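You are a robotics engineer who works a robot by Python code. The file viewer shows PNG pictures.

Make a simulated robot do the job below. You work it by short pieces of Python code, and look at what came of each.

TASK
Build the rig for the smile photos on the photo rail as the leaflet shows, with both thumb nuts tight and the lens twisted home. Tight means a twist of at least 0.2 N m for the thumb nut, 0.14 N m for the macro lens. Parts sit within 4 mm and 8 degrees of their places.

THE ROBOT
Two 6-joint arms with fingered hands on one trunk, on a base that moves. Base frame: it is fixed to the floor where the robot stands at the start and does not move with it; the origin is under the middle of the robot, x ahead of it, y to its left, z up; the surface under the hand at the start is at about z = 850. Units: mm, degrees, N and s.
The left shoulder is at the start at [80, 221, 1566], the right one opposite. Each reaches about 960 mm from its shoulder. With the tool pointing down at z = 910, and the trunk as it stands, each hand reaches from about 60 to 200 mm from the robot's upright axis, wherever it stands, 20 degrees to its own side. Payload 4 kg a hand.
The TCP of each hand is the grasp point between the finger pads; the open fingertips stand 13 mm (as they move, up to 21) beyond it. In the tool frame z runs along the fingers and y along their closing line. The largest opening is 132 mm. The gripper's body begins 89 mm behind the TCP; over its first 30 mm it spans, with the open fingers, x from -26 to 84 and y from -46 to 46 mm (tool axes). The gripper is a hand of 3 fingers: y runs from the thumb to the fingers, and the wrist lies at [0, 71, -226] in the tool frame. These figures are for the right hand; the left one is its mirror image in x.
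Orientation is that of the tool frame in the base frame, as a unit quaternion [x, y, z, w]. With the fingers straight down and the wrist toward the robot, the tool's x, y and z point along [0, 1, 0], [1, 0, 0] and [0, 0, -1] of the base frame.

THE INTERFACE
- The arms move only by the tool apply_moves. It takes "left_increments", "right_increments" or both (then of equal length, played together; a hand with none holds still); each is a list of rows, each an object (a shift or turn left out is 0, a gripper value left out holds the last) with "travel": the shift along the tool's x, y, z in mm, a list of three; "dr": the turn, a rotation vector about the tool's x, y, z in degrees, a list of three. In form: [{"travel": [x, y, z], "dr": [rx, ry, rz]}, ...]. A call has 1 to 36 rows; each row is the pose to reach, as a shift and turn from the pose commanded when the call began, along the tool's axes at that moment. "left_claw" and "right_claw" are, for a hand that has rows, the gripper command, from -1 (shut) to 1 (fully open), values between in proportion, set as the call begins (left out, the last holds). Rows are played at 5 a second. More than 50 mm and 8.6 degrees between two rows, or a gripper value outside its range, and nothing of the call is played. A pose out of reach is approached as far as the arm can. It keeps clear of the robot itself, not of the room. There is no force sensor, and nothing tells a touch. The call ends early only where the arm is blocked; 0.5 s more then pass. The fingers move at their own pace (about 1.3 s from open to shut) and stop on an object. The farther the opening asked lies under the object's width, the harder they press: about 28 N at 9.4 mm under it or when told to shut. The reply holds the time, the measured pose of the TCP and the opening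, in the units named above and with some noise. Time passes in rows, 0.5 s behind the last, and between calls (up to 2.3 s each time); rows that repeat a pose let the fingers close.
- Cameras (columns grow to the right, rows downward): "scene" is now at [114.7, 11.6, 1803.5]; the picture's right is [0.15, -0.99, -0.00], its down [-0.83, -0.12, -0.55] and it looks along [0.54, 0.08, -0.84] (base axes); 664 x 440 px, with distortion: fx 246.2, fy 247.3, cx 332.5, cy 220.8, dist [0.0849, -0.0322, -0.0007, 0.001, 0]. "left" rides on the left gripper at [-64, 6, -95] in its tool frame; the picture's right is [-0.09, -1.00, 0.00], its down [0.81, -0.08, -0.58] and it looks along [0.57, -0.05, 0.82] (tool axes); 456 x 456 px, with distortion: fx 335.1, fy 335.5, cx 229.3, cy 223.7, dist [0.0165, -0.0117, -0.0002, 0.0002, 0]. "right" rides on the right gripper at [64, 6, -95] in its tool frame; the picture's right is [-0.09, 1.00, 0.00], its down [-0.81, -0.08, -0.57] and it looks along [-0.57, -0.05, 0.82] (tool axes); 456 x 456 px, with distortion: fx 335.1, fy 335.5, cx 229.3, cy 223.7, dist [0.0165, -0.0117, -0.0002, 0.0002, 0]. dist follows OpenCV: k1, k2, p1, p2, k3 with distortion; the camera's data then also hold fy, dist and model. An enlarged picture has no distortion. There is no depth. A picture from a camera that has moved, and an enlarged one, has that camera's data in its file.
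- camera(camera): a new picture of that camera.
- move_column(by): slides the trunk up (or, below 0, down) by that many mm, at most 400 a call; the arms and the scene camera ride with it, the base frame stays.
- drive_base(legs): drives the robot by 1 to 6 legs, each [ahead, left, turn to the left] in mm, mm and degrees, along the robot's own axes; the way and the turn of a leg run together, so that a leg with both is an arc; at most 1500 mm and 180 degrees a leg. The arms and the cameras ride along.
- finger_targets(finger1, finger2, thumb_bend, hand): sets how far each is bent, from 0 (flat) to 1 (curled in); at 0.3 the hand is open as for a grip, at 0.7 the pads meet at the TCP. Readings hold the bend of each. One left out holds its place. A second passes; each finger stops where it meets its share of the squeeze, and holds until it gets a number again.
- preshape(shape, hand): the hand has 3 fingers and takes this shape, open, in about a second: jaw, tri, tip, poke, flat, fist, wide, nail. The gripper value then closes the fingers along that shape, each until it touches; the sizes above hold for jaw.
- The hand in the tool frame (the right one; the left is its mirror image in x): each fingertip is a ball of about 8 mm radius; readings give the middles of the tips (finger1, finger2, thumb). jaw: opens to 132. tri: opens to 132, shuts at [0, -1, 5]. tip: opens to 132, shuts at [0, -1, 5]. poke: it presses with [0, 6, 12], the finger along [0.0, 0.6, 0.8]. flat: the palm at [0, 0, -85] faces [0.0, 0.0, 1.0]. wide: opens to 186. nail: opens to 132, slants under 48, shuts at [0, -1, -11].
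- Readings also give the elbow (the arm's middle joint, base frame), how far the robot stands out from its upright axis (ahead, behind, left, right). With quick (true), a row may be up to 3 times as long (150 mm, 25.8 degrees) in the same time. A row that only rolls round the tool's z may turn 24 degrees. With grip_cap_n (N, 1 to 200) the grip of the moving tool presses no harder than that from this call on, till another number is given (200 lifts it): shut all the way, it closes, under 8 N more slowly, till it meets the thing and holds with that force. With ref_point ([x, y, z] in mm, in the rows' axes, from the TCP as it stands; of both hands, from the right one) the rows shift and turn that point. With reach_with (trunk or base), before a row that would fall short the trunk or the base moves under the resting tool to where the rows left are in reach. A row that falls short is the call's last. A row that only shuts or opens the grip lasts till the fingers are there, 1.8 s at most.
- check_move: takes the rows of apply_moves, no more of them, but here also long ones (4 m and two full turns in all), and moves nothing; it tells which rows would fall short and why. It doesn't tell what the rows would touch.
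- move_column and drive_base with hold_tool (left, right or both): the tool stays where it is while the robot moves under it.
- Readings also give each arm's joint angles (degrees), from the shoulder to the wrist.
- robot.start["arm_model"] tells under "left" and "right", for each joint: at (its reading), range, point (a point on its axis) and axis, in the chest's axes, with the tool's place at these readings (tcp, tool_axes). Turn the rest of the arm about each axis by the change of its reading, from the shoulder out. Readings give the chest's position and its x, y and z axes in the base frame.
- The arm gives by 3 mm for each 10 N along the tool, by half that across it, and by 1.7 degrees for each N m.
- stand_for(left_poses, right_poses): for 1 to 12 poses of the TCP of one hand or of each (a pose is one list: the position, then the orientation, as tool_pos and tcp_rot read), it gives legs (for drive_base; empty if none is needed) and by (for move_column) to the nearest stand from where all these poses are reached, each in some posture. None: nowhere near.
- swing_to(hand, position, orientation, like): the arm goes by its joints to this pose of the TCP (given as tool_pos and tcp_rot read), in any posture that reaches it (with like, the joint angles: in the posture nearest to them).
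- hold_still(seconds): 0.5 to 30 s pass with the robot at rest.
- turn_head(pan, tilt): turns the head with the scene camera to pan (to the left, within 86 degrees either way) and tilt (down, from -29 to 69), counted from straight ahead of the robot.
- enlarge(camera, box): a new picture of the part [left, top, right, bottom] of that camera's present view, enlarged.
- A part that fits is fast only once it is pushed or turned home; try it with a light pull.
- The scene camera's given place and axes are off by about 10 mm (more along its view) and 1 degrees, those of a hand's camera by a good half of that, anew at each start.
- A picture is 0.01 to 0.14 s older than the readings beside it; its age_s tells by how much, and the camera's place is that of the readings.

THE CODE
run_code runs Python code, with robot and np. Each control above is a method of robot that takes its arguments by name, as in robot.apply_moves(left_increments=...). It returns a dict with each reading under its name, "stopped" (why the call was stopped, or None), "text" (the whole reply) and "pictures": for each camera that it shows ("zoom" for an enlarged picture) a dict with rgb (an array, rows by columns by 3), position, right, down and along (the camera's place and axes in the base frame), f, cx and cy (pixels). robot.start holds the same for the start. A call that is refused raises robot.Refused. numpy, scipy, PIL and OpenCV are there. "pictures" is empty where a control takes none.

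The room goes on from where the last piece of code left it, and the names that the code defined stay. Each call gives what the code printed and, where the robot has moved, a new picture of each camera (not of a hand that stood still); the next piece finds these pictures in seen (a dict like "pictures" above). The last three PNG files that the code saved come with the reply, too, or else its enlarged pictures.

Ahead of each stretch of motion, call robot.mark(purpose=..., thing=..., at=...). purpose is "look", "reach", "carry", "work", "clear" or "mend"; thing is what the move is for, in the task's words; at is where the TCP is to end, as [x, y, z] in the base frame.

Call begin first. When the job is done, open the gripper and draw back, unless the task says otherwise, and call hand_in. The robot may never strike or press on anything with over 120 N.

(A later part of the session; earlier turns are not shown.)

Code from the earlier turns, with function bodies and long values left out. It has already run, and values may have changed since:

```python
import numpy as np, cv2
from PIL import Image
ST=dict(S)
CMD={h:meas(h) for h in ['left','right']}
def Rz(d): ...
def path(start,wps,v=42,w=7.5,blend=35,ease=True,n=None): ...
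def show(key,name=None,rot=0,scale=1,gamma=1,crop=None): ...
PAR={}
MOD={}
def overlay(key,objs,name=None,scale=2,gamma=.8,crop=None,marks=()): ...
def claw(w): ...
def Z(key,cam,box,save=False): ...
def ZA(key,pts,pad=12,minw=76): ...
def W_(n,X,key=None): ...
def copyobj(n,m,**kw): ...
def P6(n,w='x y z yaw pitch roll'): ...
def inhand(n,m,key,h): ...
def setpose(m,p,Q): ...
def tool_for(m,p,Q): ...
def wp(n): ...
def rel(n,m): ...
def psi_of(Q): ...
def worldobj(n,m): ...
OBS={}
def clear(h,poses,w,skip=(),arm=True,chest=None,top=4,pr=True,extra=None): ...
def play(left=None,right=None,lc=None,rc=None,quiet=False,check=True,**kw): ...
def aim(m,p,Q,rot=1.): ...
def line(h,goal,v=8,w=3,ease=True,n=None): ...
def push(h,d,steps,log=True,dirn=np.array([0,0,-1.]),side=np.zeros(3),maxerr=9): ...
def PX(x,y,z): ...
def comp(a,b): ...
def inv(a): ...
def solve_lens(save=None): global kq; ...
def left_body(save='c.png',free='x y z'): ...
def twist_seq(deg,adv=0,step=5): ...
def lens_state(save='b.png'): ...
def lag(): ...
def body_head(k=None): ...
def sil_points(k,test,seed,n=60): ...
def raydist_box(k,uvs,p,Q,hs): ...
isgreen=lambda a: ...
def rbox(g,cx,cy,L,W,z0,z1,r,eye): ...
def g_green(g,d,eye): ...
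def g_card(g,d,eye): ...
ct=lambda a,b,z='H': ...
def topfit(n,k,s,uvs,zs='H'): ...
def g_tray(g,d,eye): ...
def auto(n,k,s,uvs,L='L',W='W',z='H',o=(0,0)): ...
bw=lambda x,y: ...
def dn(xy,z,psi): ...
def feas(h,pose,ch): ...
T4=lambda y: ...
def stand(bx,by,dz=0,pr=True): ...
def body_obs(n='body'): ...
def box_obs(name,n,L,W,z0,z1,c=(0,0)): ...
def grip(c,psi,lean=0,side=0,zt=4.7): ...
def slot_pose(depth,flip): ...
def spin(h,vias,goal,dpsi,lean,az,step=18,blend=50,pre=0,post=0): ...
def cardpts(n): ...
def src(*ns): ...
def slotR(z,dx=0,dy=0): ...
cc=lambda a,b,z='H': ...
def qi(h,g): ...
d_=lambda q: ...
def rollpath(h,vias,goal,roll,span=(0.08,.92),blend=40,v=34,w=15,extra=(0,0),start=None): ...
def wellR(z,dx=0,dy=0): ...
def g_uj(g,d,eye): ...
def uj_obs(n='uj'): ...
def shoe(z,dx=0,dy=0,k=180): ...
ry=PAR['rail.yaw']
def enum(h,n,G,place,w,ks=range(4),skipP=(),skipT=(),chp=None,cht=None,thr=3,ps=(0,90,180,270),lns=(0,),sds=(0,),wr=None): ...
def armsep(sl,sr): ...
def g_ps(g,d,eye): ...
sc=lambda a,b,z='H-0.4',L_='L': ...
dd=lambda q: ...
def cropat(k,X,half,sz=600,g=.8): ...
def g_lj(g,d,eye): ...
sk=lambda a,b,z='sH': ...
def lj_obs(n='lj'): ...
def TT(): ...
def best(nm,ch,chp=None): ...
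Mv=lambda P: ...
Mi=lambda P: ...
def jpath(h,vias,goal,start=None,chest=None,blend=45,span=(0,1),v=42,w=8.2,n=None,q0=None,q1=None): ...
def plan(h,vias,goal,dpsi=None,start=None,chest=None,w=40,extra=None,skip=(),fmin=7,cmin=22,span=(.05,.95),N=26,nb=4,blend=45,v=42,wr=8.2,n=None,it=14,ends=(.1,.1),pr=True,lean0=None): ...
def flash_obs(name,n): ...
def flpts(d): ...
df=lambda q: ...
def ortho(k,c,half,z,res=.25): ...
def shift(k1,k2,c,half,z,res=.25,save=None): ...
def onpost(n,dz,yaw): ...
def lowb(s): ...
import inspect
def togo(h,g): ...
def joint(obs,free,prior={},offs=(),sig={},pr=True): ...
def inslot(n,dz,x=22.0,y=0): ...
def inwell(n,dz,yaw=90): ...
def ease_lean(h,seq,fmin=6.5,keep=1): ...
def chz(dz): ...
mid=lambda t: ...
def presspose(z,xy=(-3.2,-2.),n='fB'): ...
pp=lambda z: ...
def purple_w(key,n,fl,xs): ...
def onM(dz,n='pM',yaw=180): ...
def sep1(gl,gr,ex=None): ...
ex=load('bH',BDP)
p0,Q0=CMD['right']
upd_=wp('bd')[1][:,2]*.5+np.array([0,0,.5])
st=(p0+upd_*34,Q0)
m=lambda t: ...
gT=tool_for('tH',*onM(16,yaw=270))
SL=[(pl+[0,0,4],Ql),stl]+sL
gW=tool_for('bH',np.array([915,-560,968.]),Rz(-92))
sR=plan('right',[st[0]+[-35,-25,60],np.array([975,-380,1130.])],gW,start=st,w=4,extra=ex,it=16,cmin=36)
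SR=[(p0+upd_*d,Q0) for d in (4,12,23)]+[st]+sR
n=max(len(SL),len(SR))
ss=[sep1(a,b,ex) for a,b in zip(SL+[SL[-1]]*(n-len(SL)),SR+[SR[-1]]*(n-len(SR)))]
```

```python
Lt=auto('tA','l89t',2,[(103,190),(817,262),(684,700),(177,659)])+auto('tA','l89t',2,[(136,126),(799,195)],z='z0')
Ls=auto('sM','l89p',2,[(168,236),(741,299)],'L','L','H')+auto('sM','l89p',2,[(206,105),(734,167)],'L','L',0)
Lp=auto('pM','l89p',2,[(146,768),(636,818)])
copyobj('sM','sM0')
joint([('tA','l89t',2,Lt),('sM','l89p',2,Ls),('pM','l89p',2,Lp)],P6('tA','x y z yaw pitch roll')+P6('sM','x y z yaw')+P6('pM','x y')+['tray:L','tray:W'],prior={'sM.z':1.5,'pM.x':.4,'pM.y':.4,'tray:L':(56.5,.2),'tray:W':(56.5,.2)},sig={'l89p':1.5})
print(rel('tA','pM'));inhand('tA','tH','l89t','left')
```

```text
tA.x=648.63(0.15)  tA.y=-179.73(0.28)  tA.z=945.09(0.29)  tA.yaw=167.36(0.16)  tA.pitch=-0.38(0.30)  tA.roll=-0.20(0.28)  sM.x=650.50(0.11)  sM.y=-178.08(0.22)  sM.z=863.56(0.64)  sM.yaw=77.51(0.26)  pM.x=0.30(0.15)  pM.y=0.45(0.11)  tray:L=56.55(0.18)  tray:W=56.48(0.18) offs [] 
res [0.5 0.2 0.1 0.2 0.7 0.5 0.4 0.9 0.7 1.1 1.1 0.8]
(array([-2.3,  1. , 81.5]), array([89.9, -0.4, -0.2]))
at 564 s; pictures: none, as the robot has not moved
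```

```python
def onM(dz,n='pM',yaw=90): p,Q=wp(n);return p+Q@[0,0,67.3+dz],Q@Rz(yaw)
g=aim('tH',*onM(2.5),rot=.7)
robot.mark(purpose='carry',thing='tray',at=[float(v) for v in g[0]-[0,0,20]])
play(left=path(CMD['left'],[(g[0]+[0,0,4],g[1]),g],v=5,blend=2))
worldobj('tH','tA');print(rel('tA','pM'))
Z('l90p','left',[175,45,275,145]);overlay('l90p',['tA','pM','sM'],'a.png',gamma=.7)
```

```text
left pos [ 652.6 -174.9  961.1] err [-0.6  0.  -0.4] rot err [-0.07, -0.29, -0.12] w 51.3 t 565.7
(array([ 2.3, -1.5, 70.4]), array([89.8,  0.1, -0.1]))
at 566 s; pictures: scene, left, a.png
```

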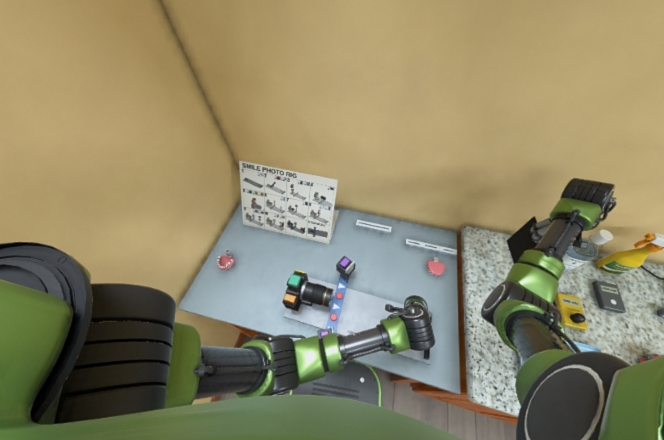

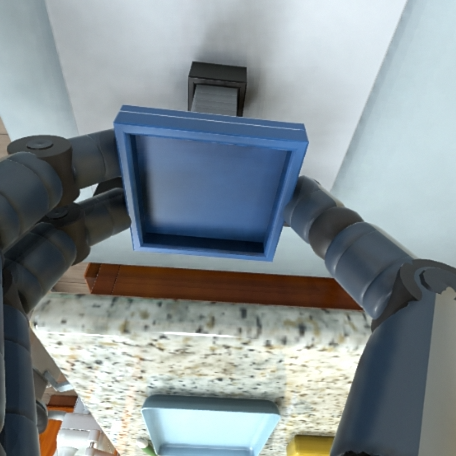

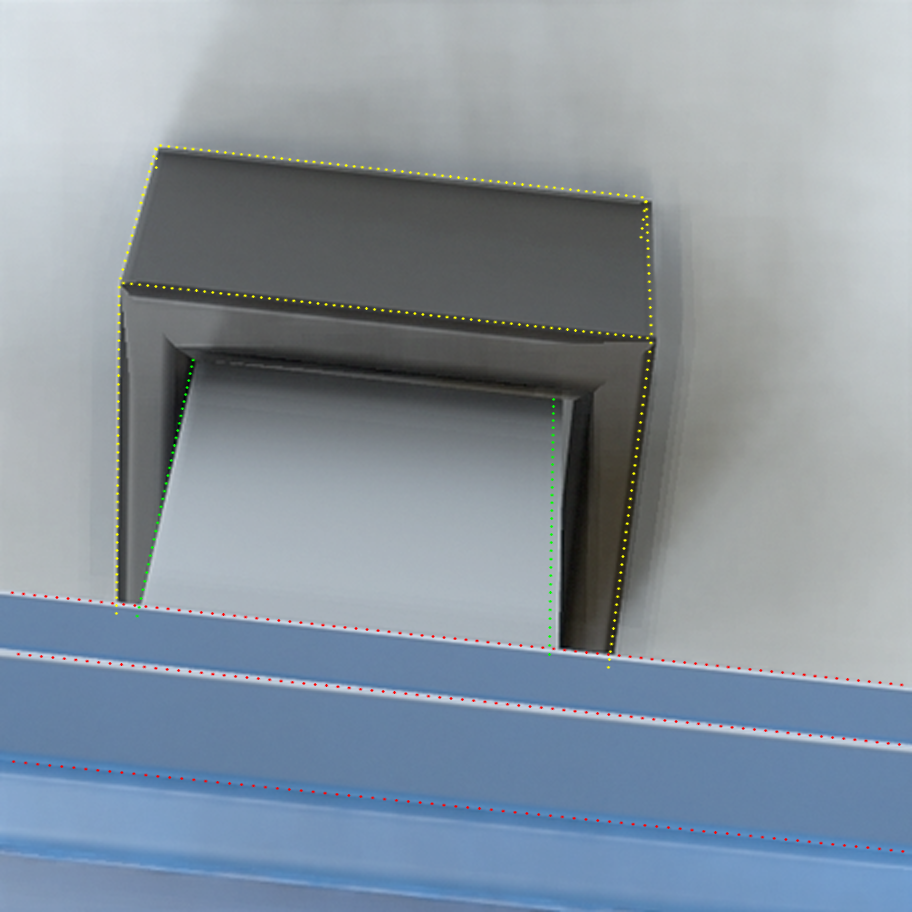

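```python
d=wp('pM')[1]@[-2.0,1.1,0];pl,Ql=CMD['left']
play(left=[(pl+d+[0,0,-.8],Ql),(pl+d+[0,0,-2.2],Ql)])
worldobj('tH','tA');print(rel('tA','pM'))
Z('l91p','left',[175,45,275,145]);overlay('l91p',['tA','pM','sM'],'a.png',gamma=.7)
```

```text
left pos [ 648.8 -178.5  958.9] err [-2.8 -1.8 -0.5] rot err [-0.11, -0.32, -0.04] w 51.3 t 566.5
(array([-2. ,  1.4, 68.1]), array([89.9,  0.2, -0.1]))
at 566 s; pictures: scene, a.png
```

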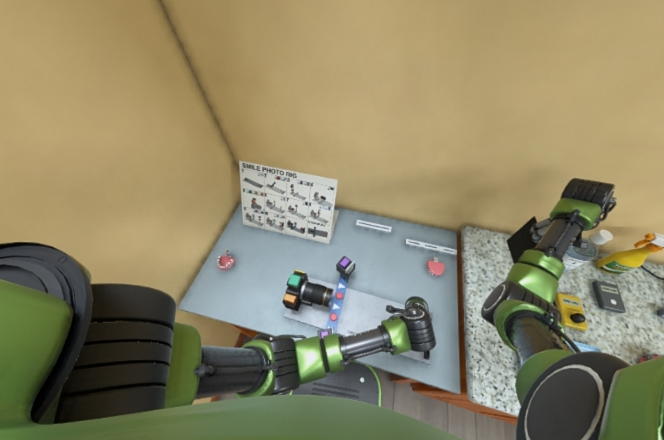

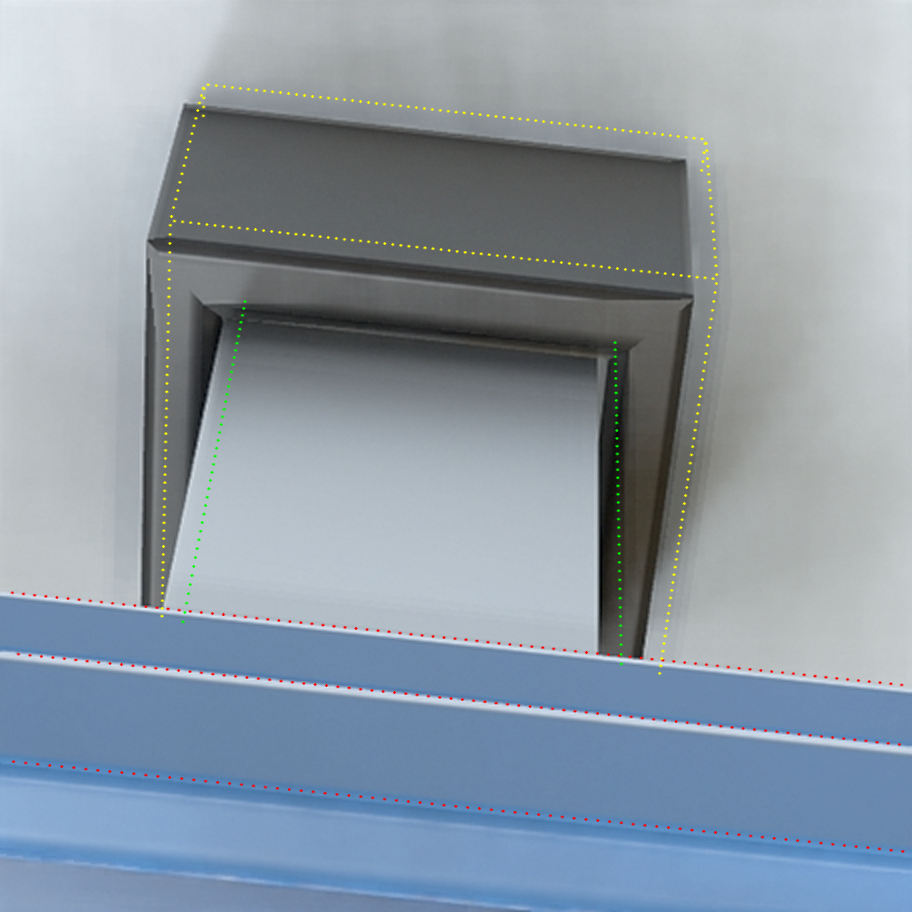

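```python
Ls=auto('sM','l91p',2,[(147+22,240-18),(693+22,297-18)],'L','L','H')+auto('sM','l91p',2,[(184+22,104-18),(686+22,161-18)],'L','L',0);Ls=[(X,u-22,v+18) for X,u,v in Ls]
joint([('sM','l91p',2,Ls)],P6('sM','x y z'),prior={'sM.z':.6},sig={'l91p':1.5});o,_=rel('tA','pM');print(o)
d=wp('pM')[1]@[-o[0]*.7,-o[1]*.7,0]
push('left',None,[7],side=d,maxerr=3)
worldobj('tH','tA');print(rel('tA','pM'))
Z('l92p','left',[175,45,275,145]);overlay('l92p',['tA','pM','sM'],'a.png',gamma=.7)
```

```text
sM.x=649.21(0.09)  sM.y=-178.95(0.20)  sM.z=863.67(0.51) offs [] 
res [0.6 0.7 0.2 1.2]
[-0.9  0.3 68. ]
cmd 952.3 meas 950.6 give -1.7 err [-0.2 -0.6 -1.7] w 51.3 [[-11.8, 34.1, 4.5], [11.8, 33.8, 4.3], [-0.1, -33.7, 2.7]]
(array([ 1.5, -2.2, 59.7]), array([89.9,  0.1, -0.1]))
at 567 s; pictures: scene, left, a.png
```

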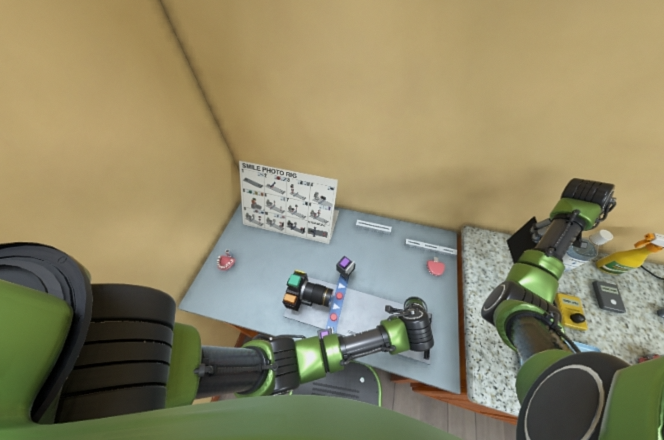

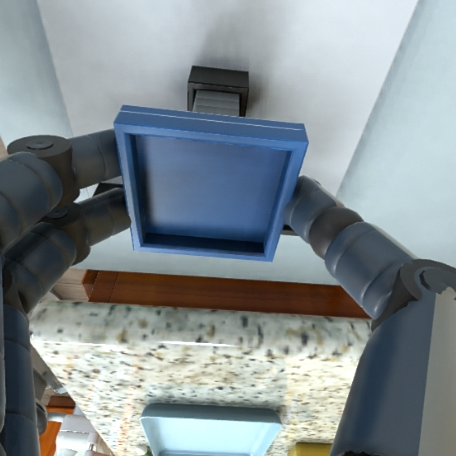

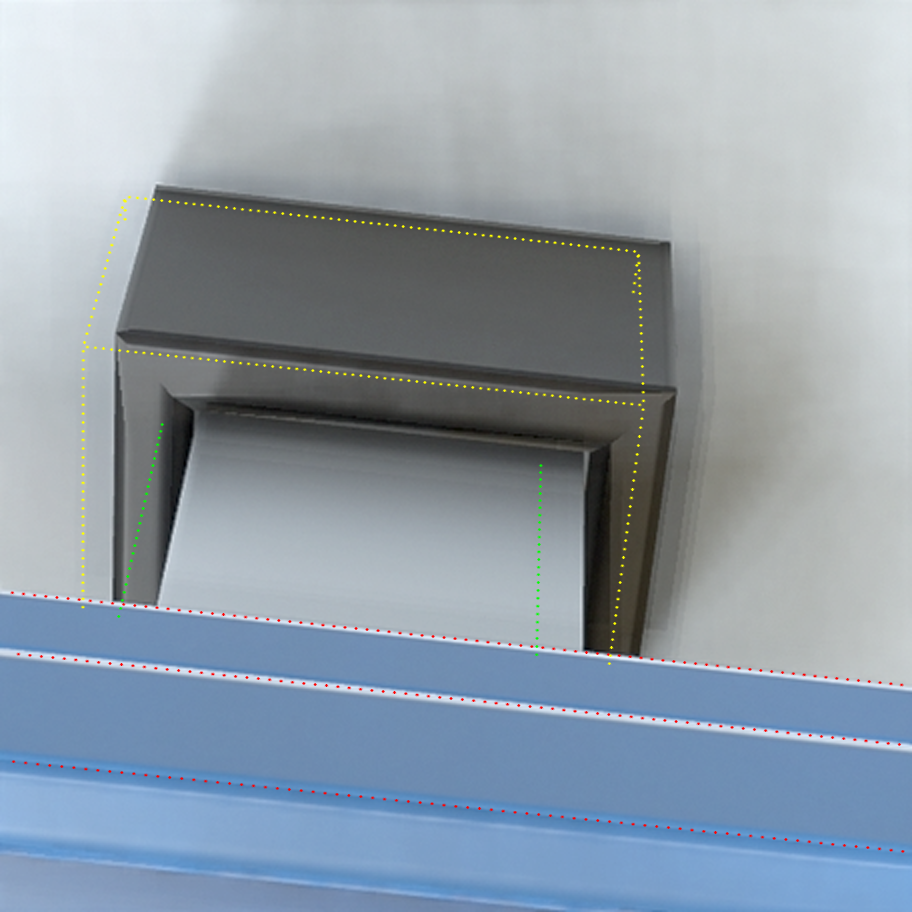

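```python
push('left',None,[13],side=wp('pM')[1]@[-.2,.2,0],maxerr=3)
worldobj('tH','tA');print(rel('tA','pM'))
Z('l93p','left',[165,45,275,155]);overlay('l93p',['tA','pM','sM'],'a.png',gamma=.7)
Z('l93t','left',[85,70,335,320]);overlay('l93t',['tA'],'b.png',gamma=.7)
```

```text
cmd 939.3 meas 942.6 give 3.3 err [-0.6 -1.9  3.3] w 51.2 [[-12.1, 33.7, 4.8], [11.8, 33.8, 4.3], [-0.1, -33.7, 2.7]]
(array([-0.1, -1.9, 51.8]), array([89.8,  0.2,  0.1]))
at 568 s; pictures: scene, left, a.png, b.png
```

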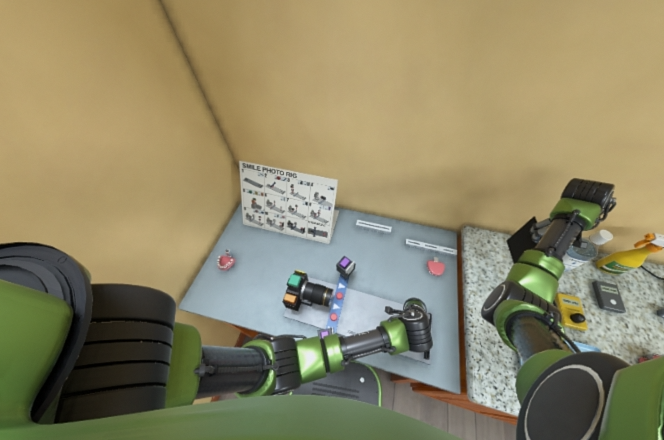

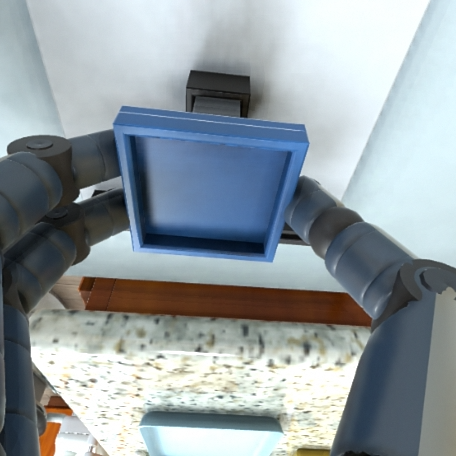

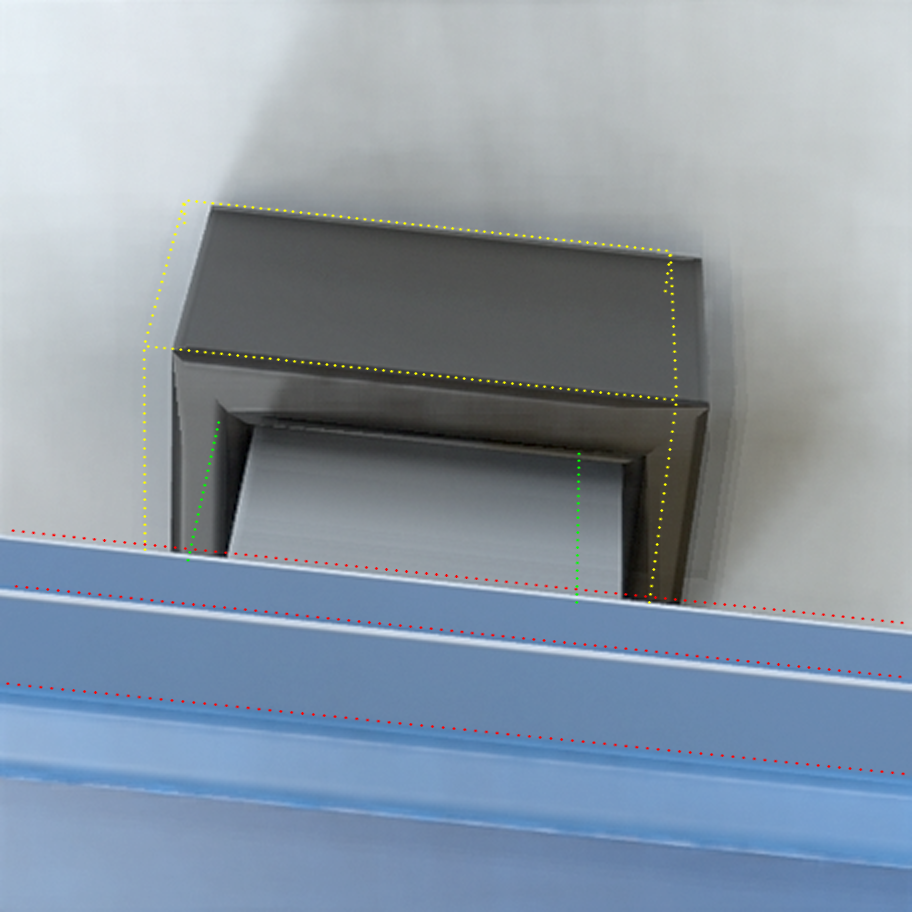

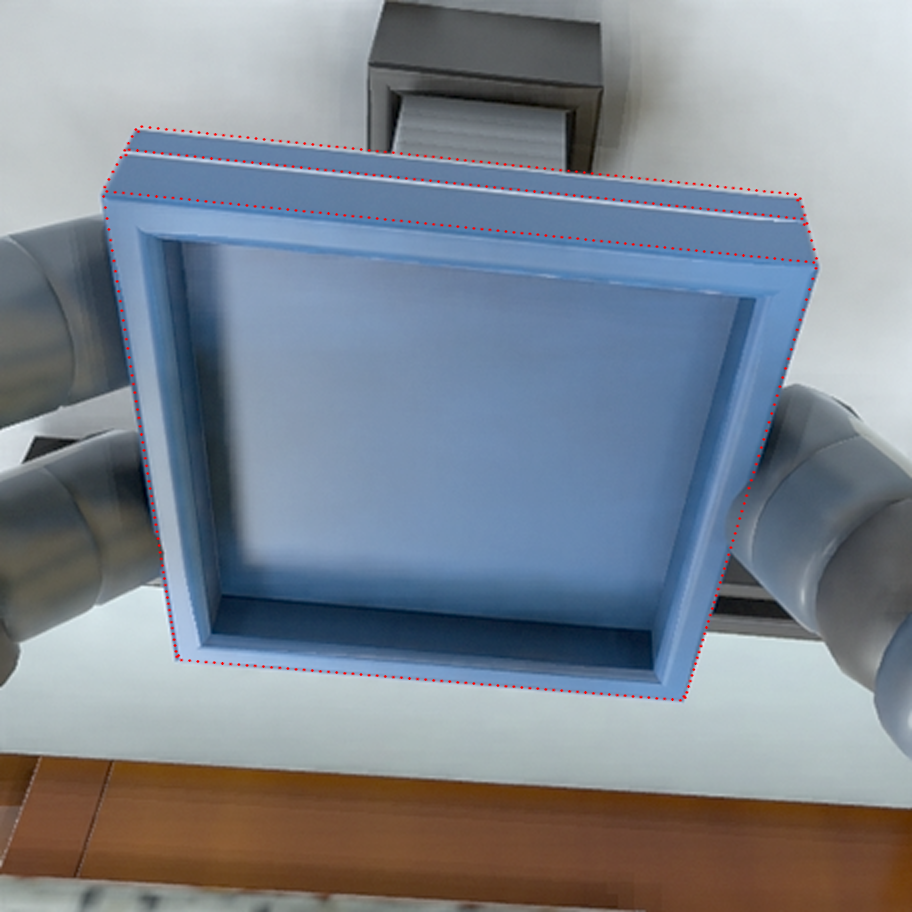

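```python
Lt=auto('tA','l93t',2,[(102,193),(818,265),(684,703),(177,661)])+auto('tA','l93t',2,[(135,129),(800,198)],z='z0')
Ls=auto('sM','l93p',2,[(173-29,351),(709-29,408)],'L','L','H')+auto('sM','l93p',2,[(211-29,206),(701-29,259)],'L','L',0);Ls=[(X,u+29,v) for X,u,v in Ls]
joint([('tA','l93t',2,Lt),('sM','l93p',2,Ls)],P6('tA','x y z yaw pitch roll')+P6('sM','x y z yaw'),prior={'sM.z':2.5,'tA.pitch':.5,'tA.roll':.5},sig={'l93p':1.2})
print(rel('tA','pM'),rel('tA','sM'))
for k in ('l52t','l53t'): pass
a=np.hstack([overlay('l52t',['tray'],scale=1.5),overlay('l53t',['tray'],scale=1.5)]);Image.fromarray(a).save('b.png')
```

```text
tA.x=650.74(0.13)  tA.y=-179.16(0.16)  tA.z=915.81(0.16)  tA.yaw=167.31(0.14)  tA.pitch=0.31(0.26)  tA.roll=0.02(0.20)  sM.x=650.90(0.11)  sM.y=-179.01(0.27)  sM.z=864.93(0.67)  sM.yaw=77.28(0.27) offs [] 
res [0.6 0.4 0.2 0.5 1.  0.6 0.5 0.3 0.5 0.6]
(array([-0.5, -0.3, 50.9]), array([90. ,  0.3,  0. ])) (array([-0.2,  0.1, 50.9]), array([90. ,  0.3,  0. ]))
at 568 s; pictures: b.png
```

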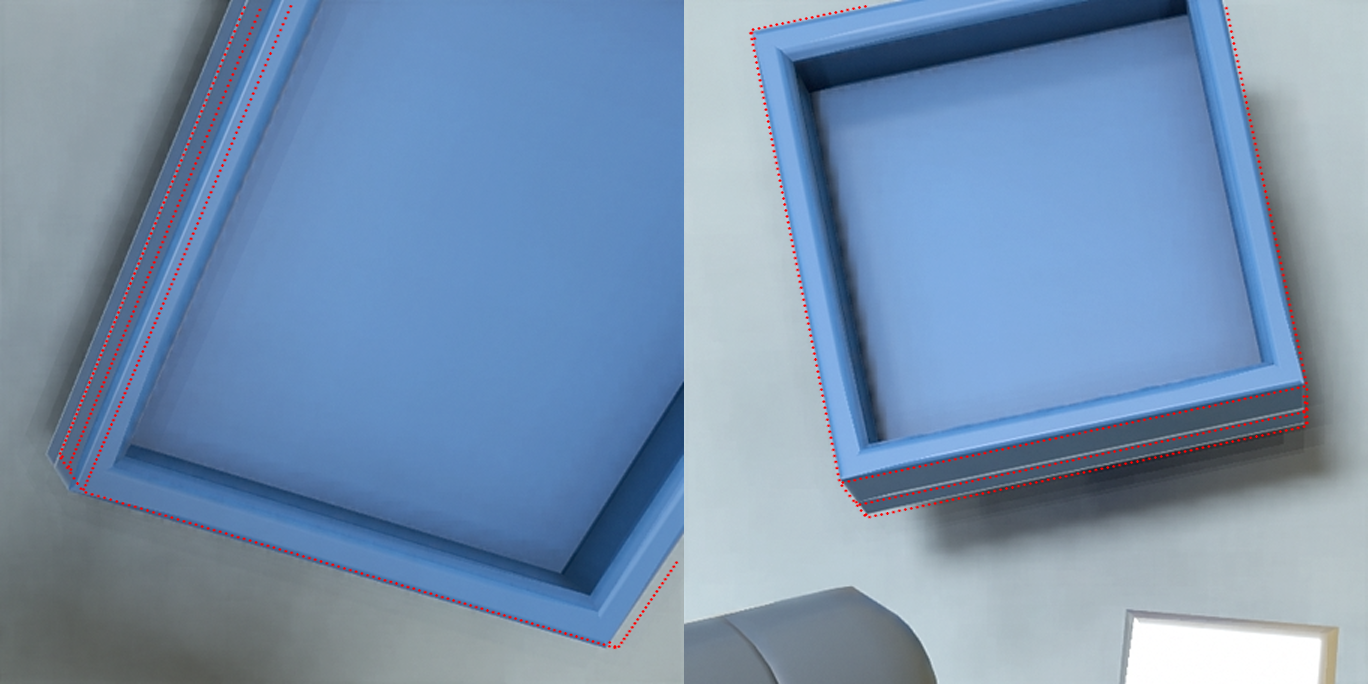

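```python
copyobj('tA','trW');setpose('trW',np.array([650.4,-178.5,914.6]),Rz(ry));PAR['sM.z']=863.7;PAR['sM.x']=650.4;PAR['sM.y']=-178.5
box_obs('trayW','trW',57,57,0,29)
GJ=grip([9,0,16.5],270,13,0);gj=comp(wp('lj'),GJ);preJ=(gj[0]+[0,0,48],gj[1]);print(qi('left',gj),qi('left',preJ));clear('left',[gj,preJ],86,skip=('ljaw',))
pj=np.r_[wp('trW')[0][:2],914.6+22];print([qi('left',comp((pj+[0,0,z],Rz(ry)),GJ)) for z in (0,25)])
pl,Ql=CMD['left'];stl=(pl+[0,0,22],Ql)
sL=plan('left',[stl[0]+[15,30,70],np.array([740,60,1085.]),np.array([800,330,1080.]),preJ[0]+[-8,-30,45]],preJ,start=stl,w=84,it=18,cmin=28)
print(np.array([np.r_[p,psi_of(Q)] for p,Q in sL]).round())
```

```text
([35.0, 7.0, 0.0, 68.0, -33.0, -43.0, -110.0], np.float64(49.0)) ([35.0, 5.0, 0.0, 79.0, -28.0, -50.0, -116.0], np.float64(44.2))
clear left [('table', (5.3, 'f0', 0)), ('wallL', (43.9, 't1', 1)), ('orgW', (154.1, 'forearm', 0)), ('gW', (154.1, 'forearm', 0))]
[([-67.0, 8.0, 0.0, 82.0, -32.0, -61.0, -108.0], np.float64(8.4)), ([-67.0, 7.0, 0.0, 87.0, -31.0, -64.0, -110.0], np.float64(8.7))]
left rows 23 min margin 18 at 11 max step 8 elbow 209 minJ4 79 end q [  35.3    4.8    0.    78.8  -28.   -50.  -116.1]
clear left [('gW', (23.5, 'f0', 11)), ('ljaw5', (24.3, 'f0', 21)), ('ljaw6', (31.3, 'f0', 21))]
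[[ 656. -169.  979.  167.]
 [ 664. -150. 1013.  169.]
 [ 677. -117. 1030.  174.]
 [ 691.  -81. 1039.  178.]
 [ 705.  -44. 1048. -177.]
 [ 718.   -8. 1059. -173.]
 [ 732.   27. 1071. -168.]
 [ 745.   63. 1081. -163.]
 [ 756.  101. 1087. -159.]
 [ 765.  140. 1090. -154.]
 [ 775.  178. 1091. -149.]
 [ 784.  217. 1092. -144.]
 [ 794.  256. 1092. -139.]
 [ 803.  295. 1091. -134.]
 [ 812.  332. 1082. -129.]
 [ 822.  366. 1064. -124.]
 [ 831.  399. 1042. -119.]
 [ 839.  431. 1021. -115.]
 [ 847.  464. 1000. -110.]
 [ 855.  497.  979. -106.]
 [ 861.  528.  955. -102.]
 [ 866.  545.  931. -102.]
 [ 868.  553.  919. -102.]]
at 568 s; pictures: none, as the robot has not moved
```

```python
robot.mark(purpose='clear',thing='tray',at=[float(v) for v in stl[0]])
play(left=[(pl+[0,0,1.5],Ql),(pl+[0,0,3.5],Ql)],lc=claw(84),quiet=True);print(ST['left_gripper_width'])
Z('l94t','left',[85,50,345,310]);overlay('l94t',['trW','sM'],'c.png',gamma=.7)
robot.mark(purpose='reach',thing='lower jaw',at=[float(v) for v in preJ[0]])
play(left=[(pl+[0,0,11],Ql),stl]+sL)
ZA('l95j',np.array([W_('lj',[a,b,c]) for a in(-32,49) for b in (-35,35) for c in (0,46)]),pad=2);overlay('l95j',['lj'],'a.png',gamma=.8);show('l95j','b.png',scale=2,gamma=.8)
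```

```text
77.8
left pos [865.1 551.9 920.2] err [-2.6 -1.   0.8] rot err [-0.03, -0.07, 0.3] w 81.7 t 575.5
at 575 s; pictures: scene, left, c.png, a.png, b.png
```

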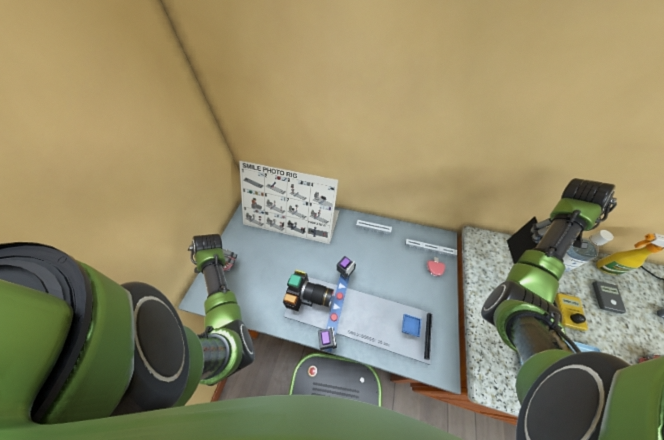

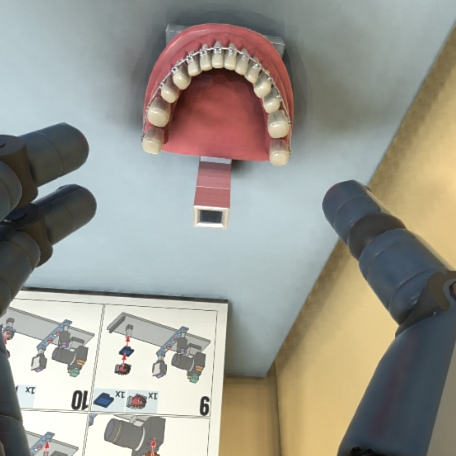

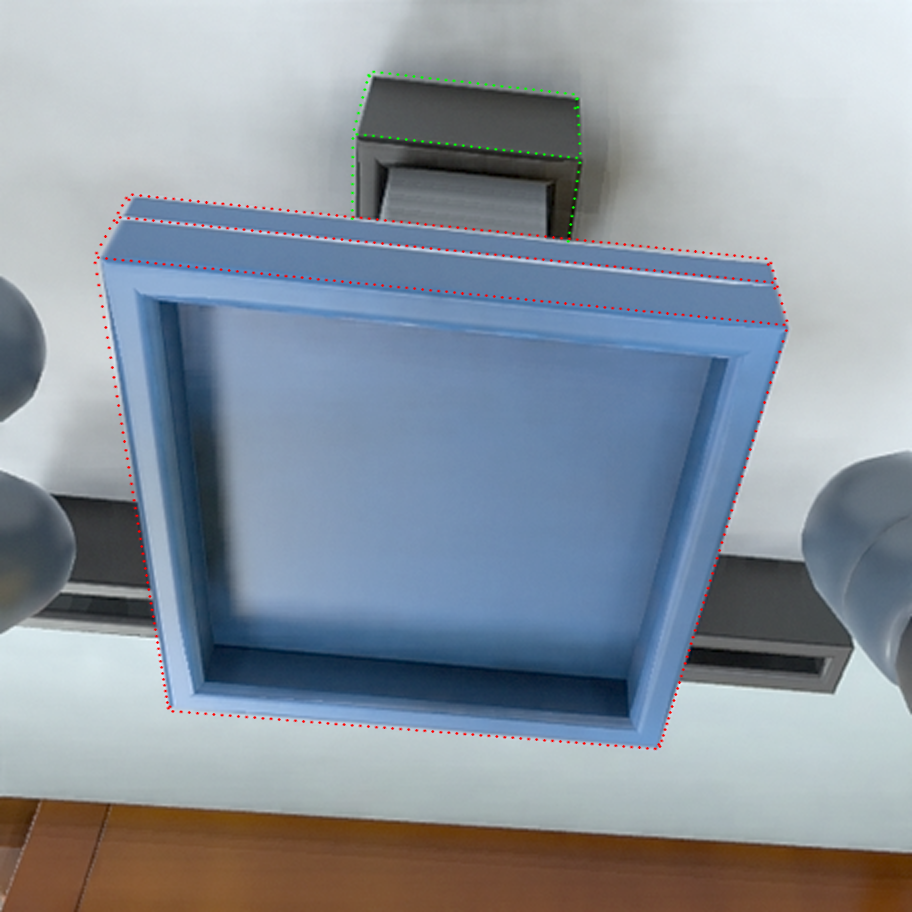

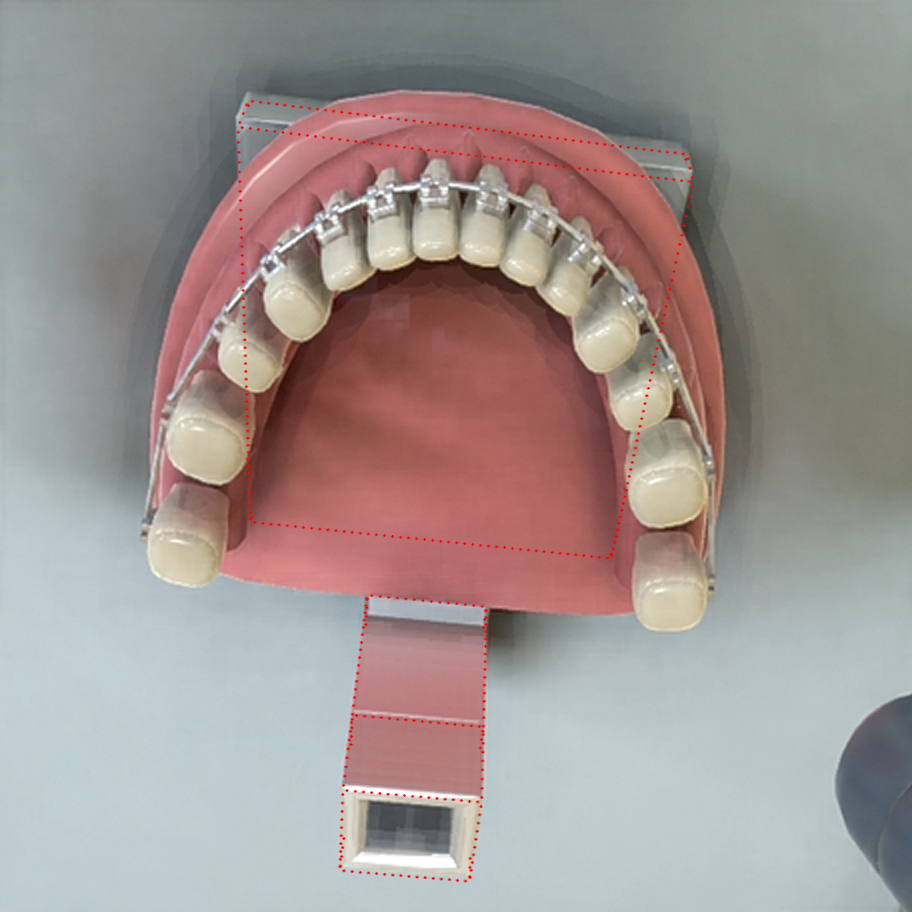

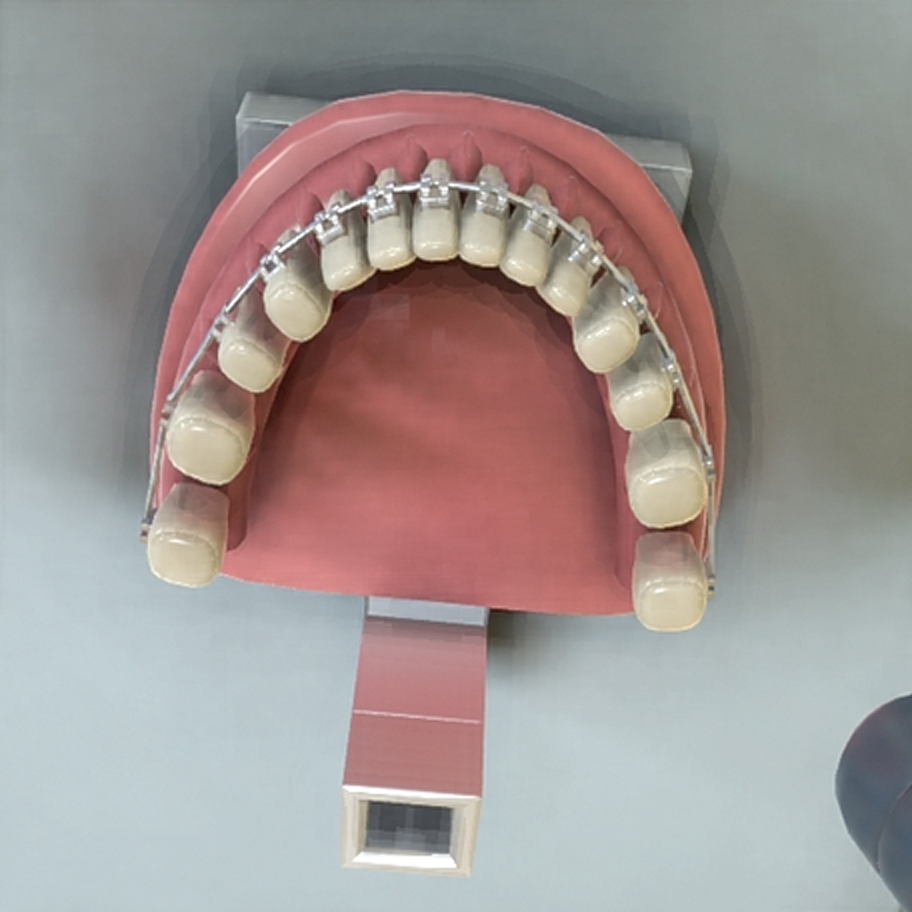

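```python
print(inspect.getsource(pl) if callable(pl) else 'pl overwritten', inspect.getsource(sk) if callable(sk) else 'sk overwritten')
Z('l95a','left',[80,280,240,440]);Z('l95b','left',[0,280,130,410])
a=np.hstack([show('l95a',None,2,1.5),show('l95b',None,2,1.5)]);Image.fromarray(a).save('a.png')
ZA('s95',np.array([[1070,330,850],[1070,60,850],[1120,330,1080],[1120,60,1080.]]),pad=3);show('s95','b.png',scale=2)
```

```text
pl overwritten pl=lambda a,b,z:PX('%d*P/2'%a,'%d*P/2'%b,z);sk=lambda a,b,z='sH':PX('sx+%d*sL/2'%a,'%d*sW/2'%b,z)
at 575 s; pictures: a.png, b.png
```

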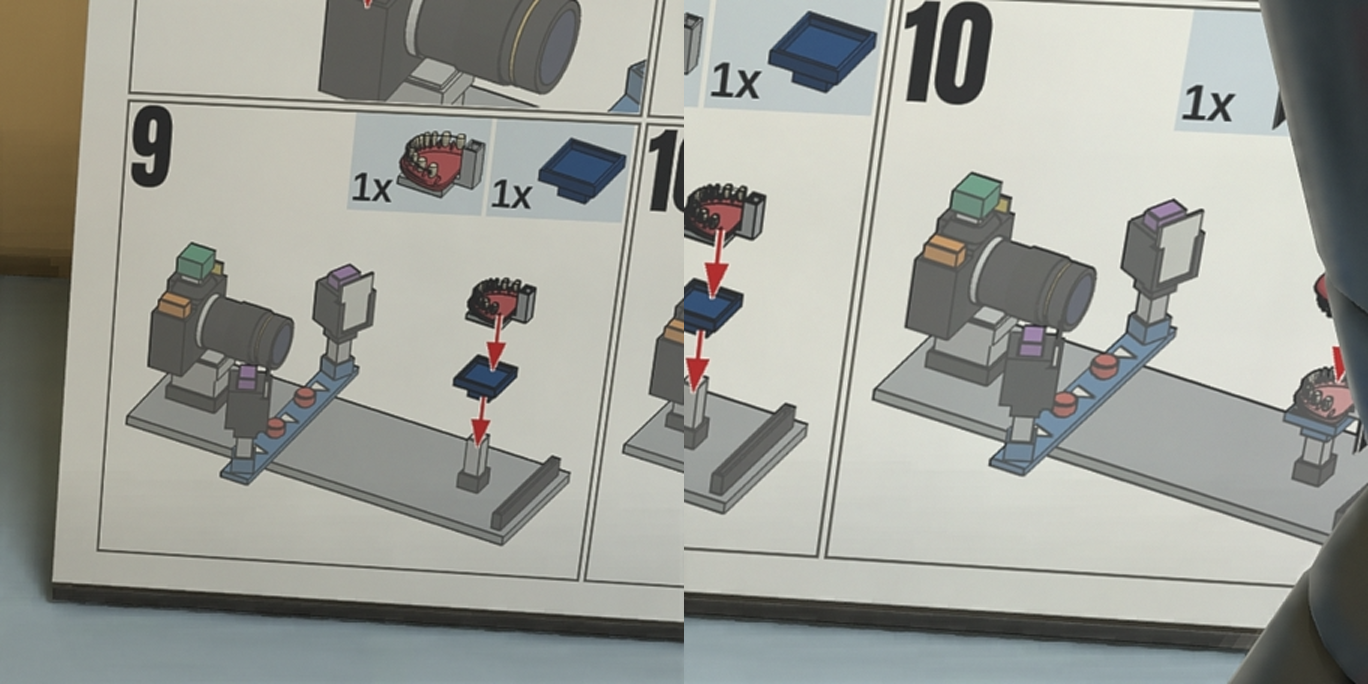

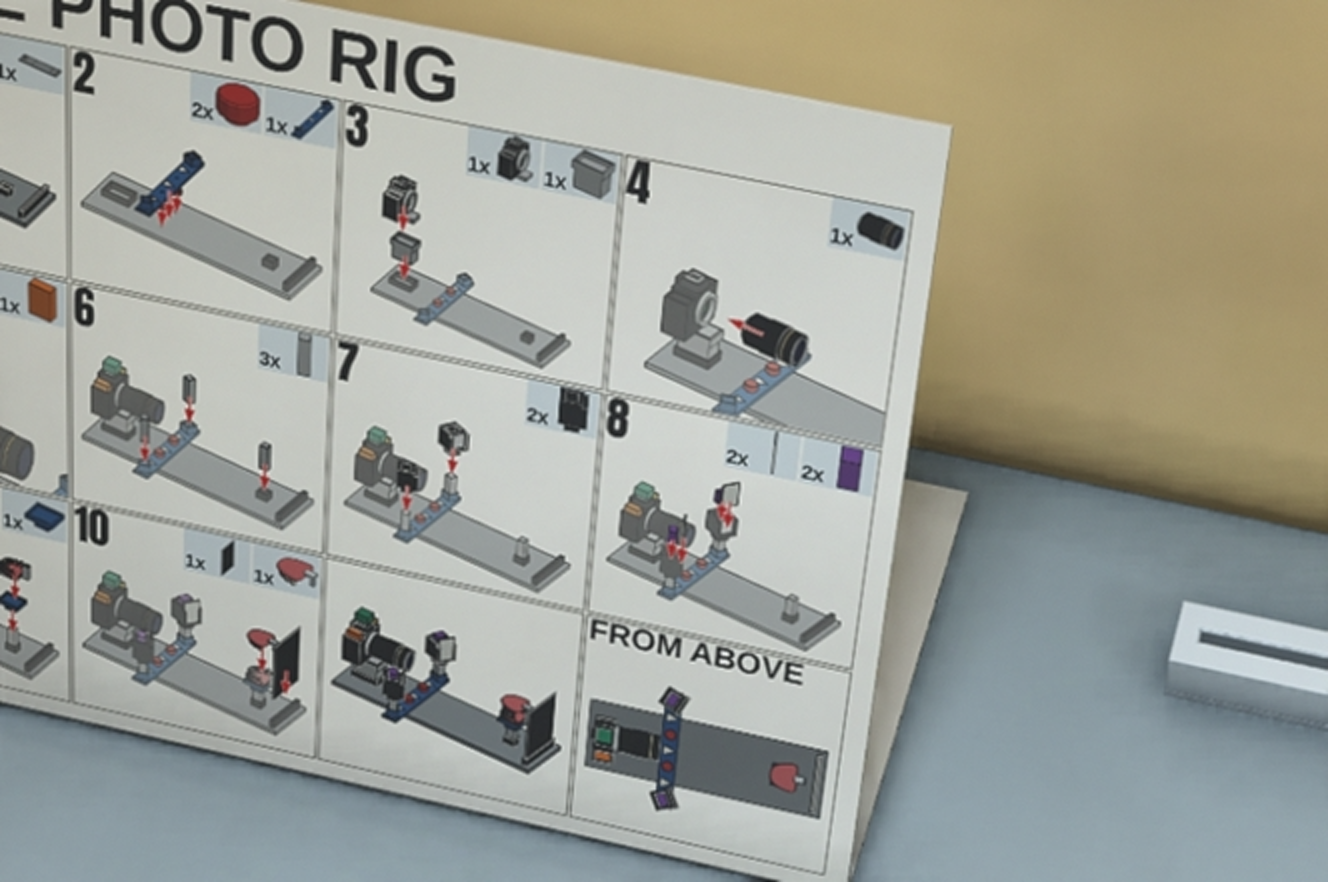

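```python
plt_=lambda a,b,z:PX('%d*P/2'%a,'%d*P/2'%b,z)
def ljpts(d):
    m={'ptl':plt_(-1,-1,'PH'),'ptr':plt_(-1,1,'PH'),'pbl':plt_(-1,-1,0),'pbr':plt_(-1,1,0),'snl':sk(-1,-1),'snr':sk(-1,1),'sfl':sk(1,-1),'sfr':sk(1,1),'sml':sk(-1,-1,'zs'),'smr':sk(-1,1,'zs')}
    return [(m[k],*v) for k,v in d.items()]
L95=ljpts({'ptl':(236,120),'ptr':(693,169),'pbl':(246,92),'pbr':(686,144),'snl':(343,786),'snr':(482,796),'sfl':(342,866),'sfr':(471,878),'sml':(351,712),'smr':(484,722)})
joint([('lj','l95j',2,L95)],P6('lj','x y z yaw'),prior={'lj.z':1.})
copyobj('lj','jB');joint([('jB','l95j',2,L95)],P6('jB','x y z yaw pitch roll'),prior={'jB.z':1.})
gj=togo('left',comp(wp('lj'),GJ));print(gj[0])
robot.mark(purpose='reach',thing='lower jaw',at=[float(v) for v in gj[0]])
play(left=line('left',gj,v=10))
Z('l96j','left',[85,45,355,315]);overlay('l96j',['lj'],'a.png',gamma=.8);show('l96j','b.png',scale=2,gamma=.8)
```

```text
lj.x=859.06(0.12)  lj.y=554.62(0.06)  lj.z=850.47(0.18)  lj.yaw=-11.27(0.10) offs [] 
res [1.2 1.5 0.7 0.3 0.3 0.9 0.8 0.6 1.5 0.4]
jB.x=859.19(0.17)  jB.y=554.68(0.15)  jB.z=850.40(0.20)  jB.yaw=-11.11(0.28)  jB.pitch=-0.47(0.51)  jB.roll=0.28(0.45) offs [] 
res [1.1 1.  0.7 0.3 0.6 0.6 1.1 0.2 1.5 0.5]
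[869.5 554.1 870.7]
left pos [868.3 553.2 872.1] err [-1.2 -0.9  1.3] rot err [-0.08, -0.19, 0.04] w 81.7 t 577.2
at 577 s; pictures: scene, left, a.png, b.png
```

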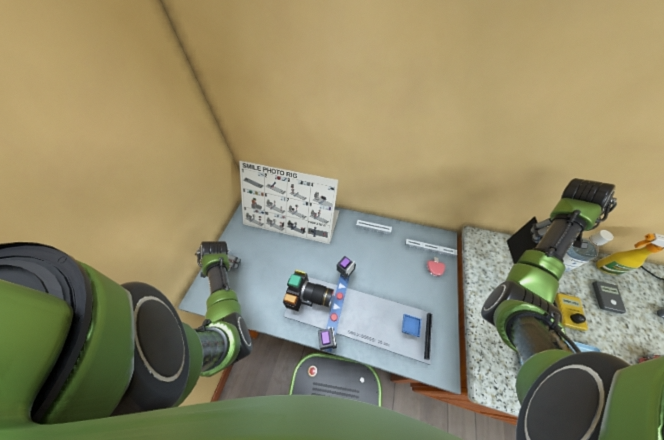

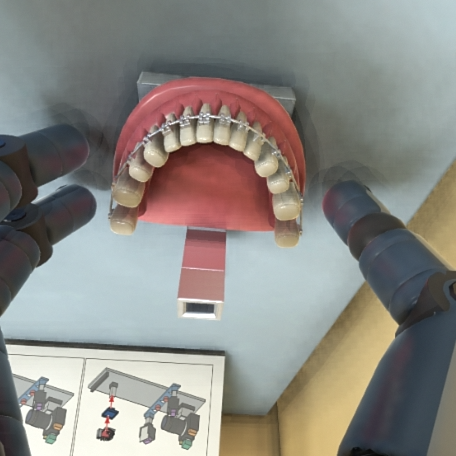

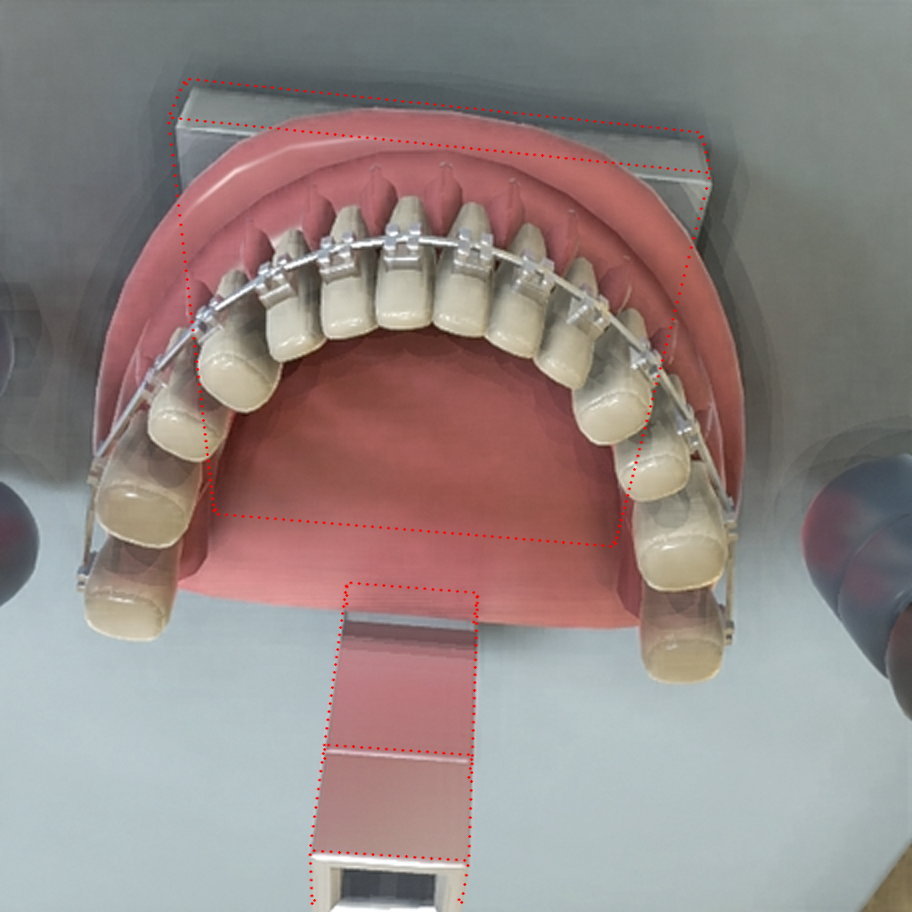

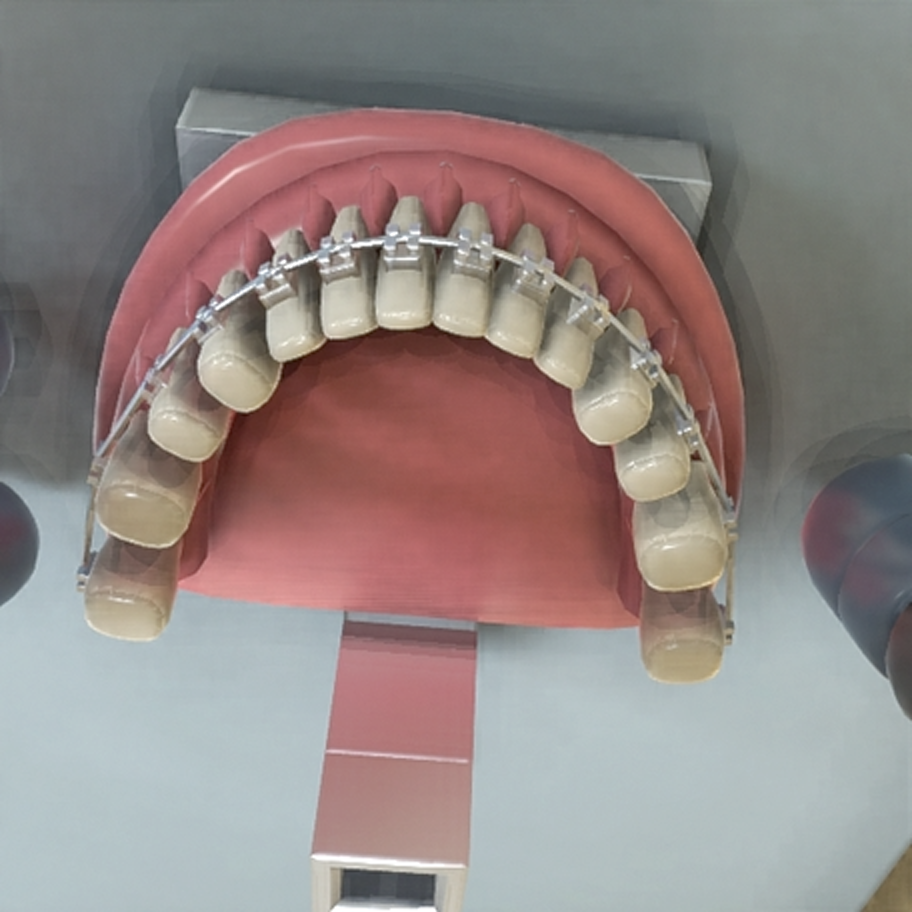

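```python
play(left=[CMD['left']]*4,lc=claw(53));print(ST['left_fingertips'])
Z('l97j','left',[75,55,355,335]);overlay('l97j',['lj'],'a.png',gamma=.8);show('l97j','b.png',scale=2,gamma=.8)
```

```text
left pos [868.2 553.2 872.4] err [-1.3 -0.9  1.7] rot err [-0.09, -0.22, 0.05] w 60.9 t 578.7
[[-11.3, 38.0, 4.3], [12.5, 40.9, 5.0], [0.0, -38.0, 3.3]]
at 579 s; pictures: scene, left, a.png, b.png
```

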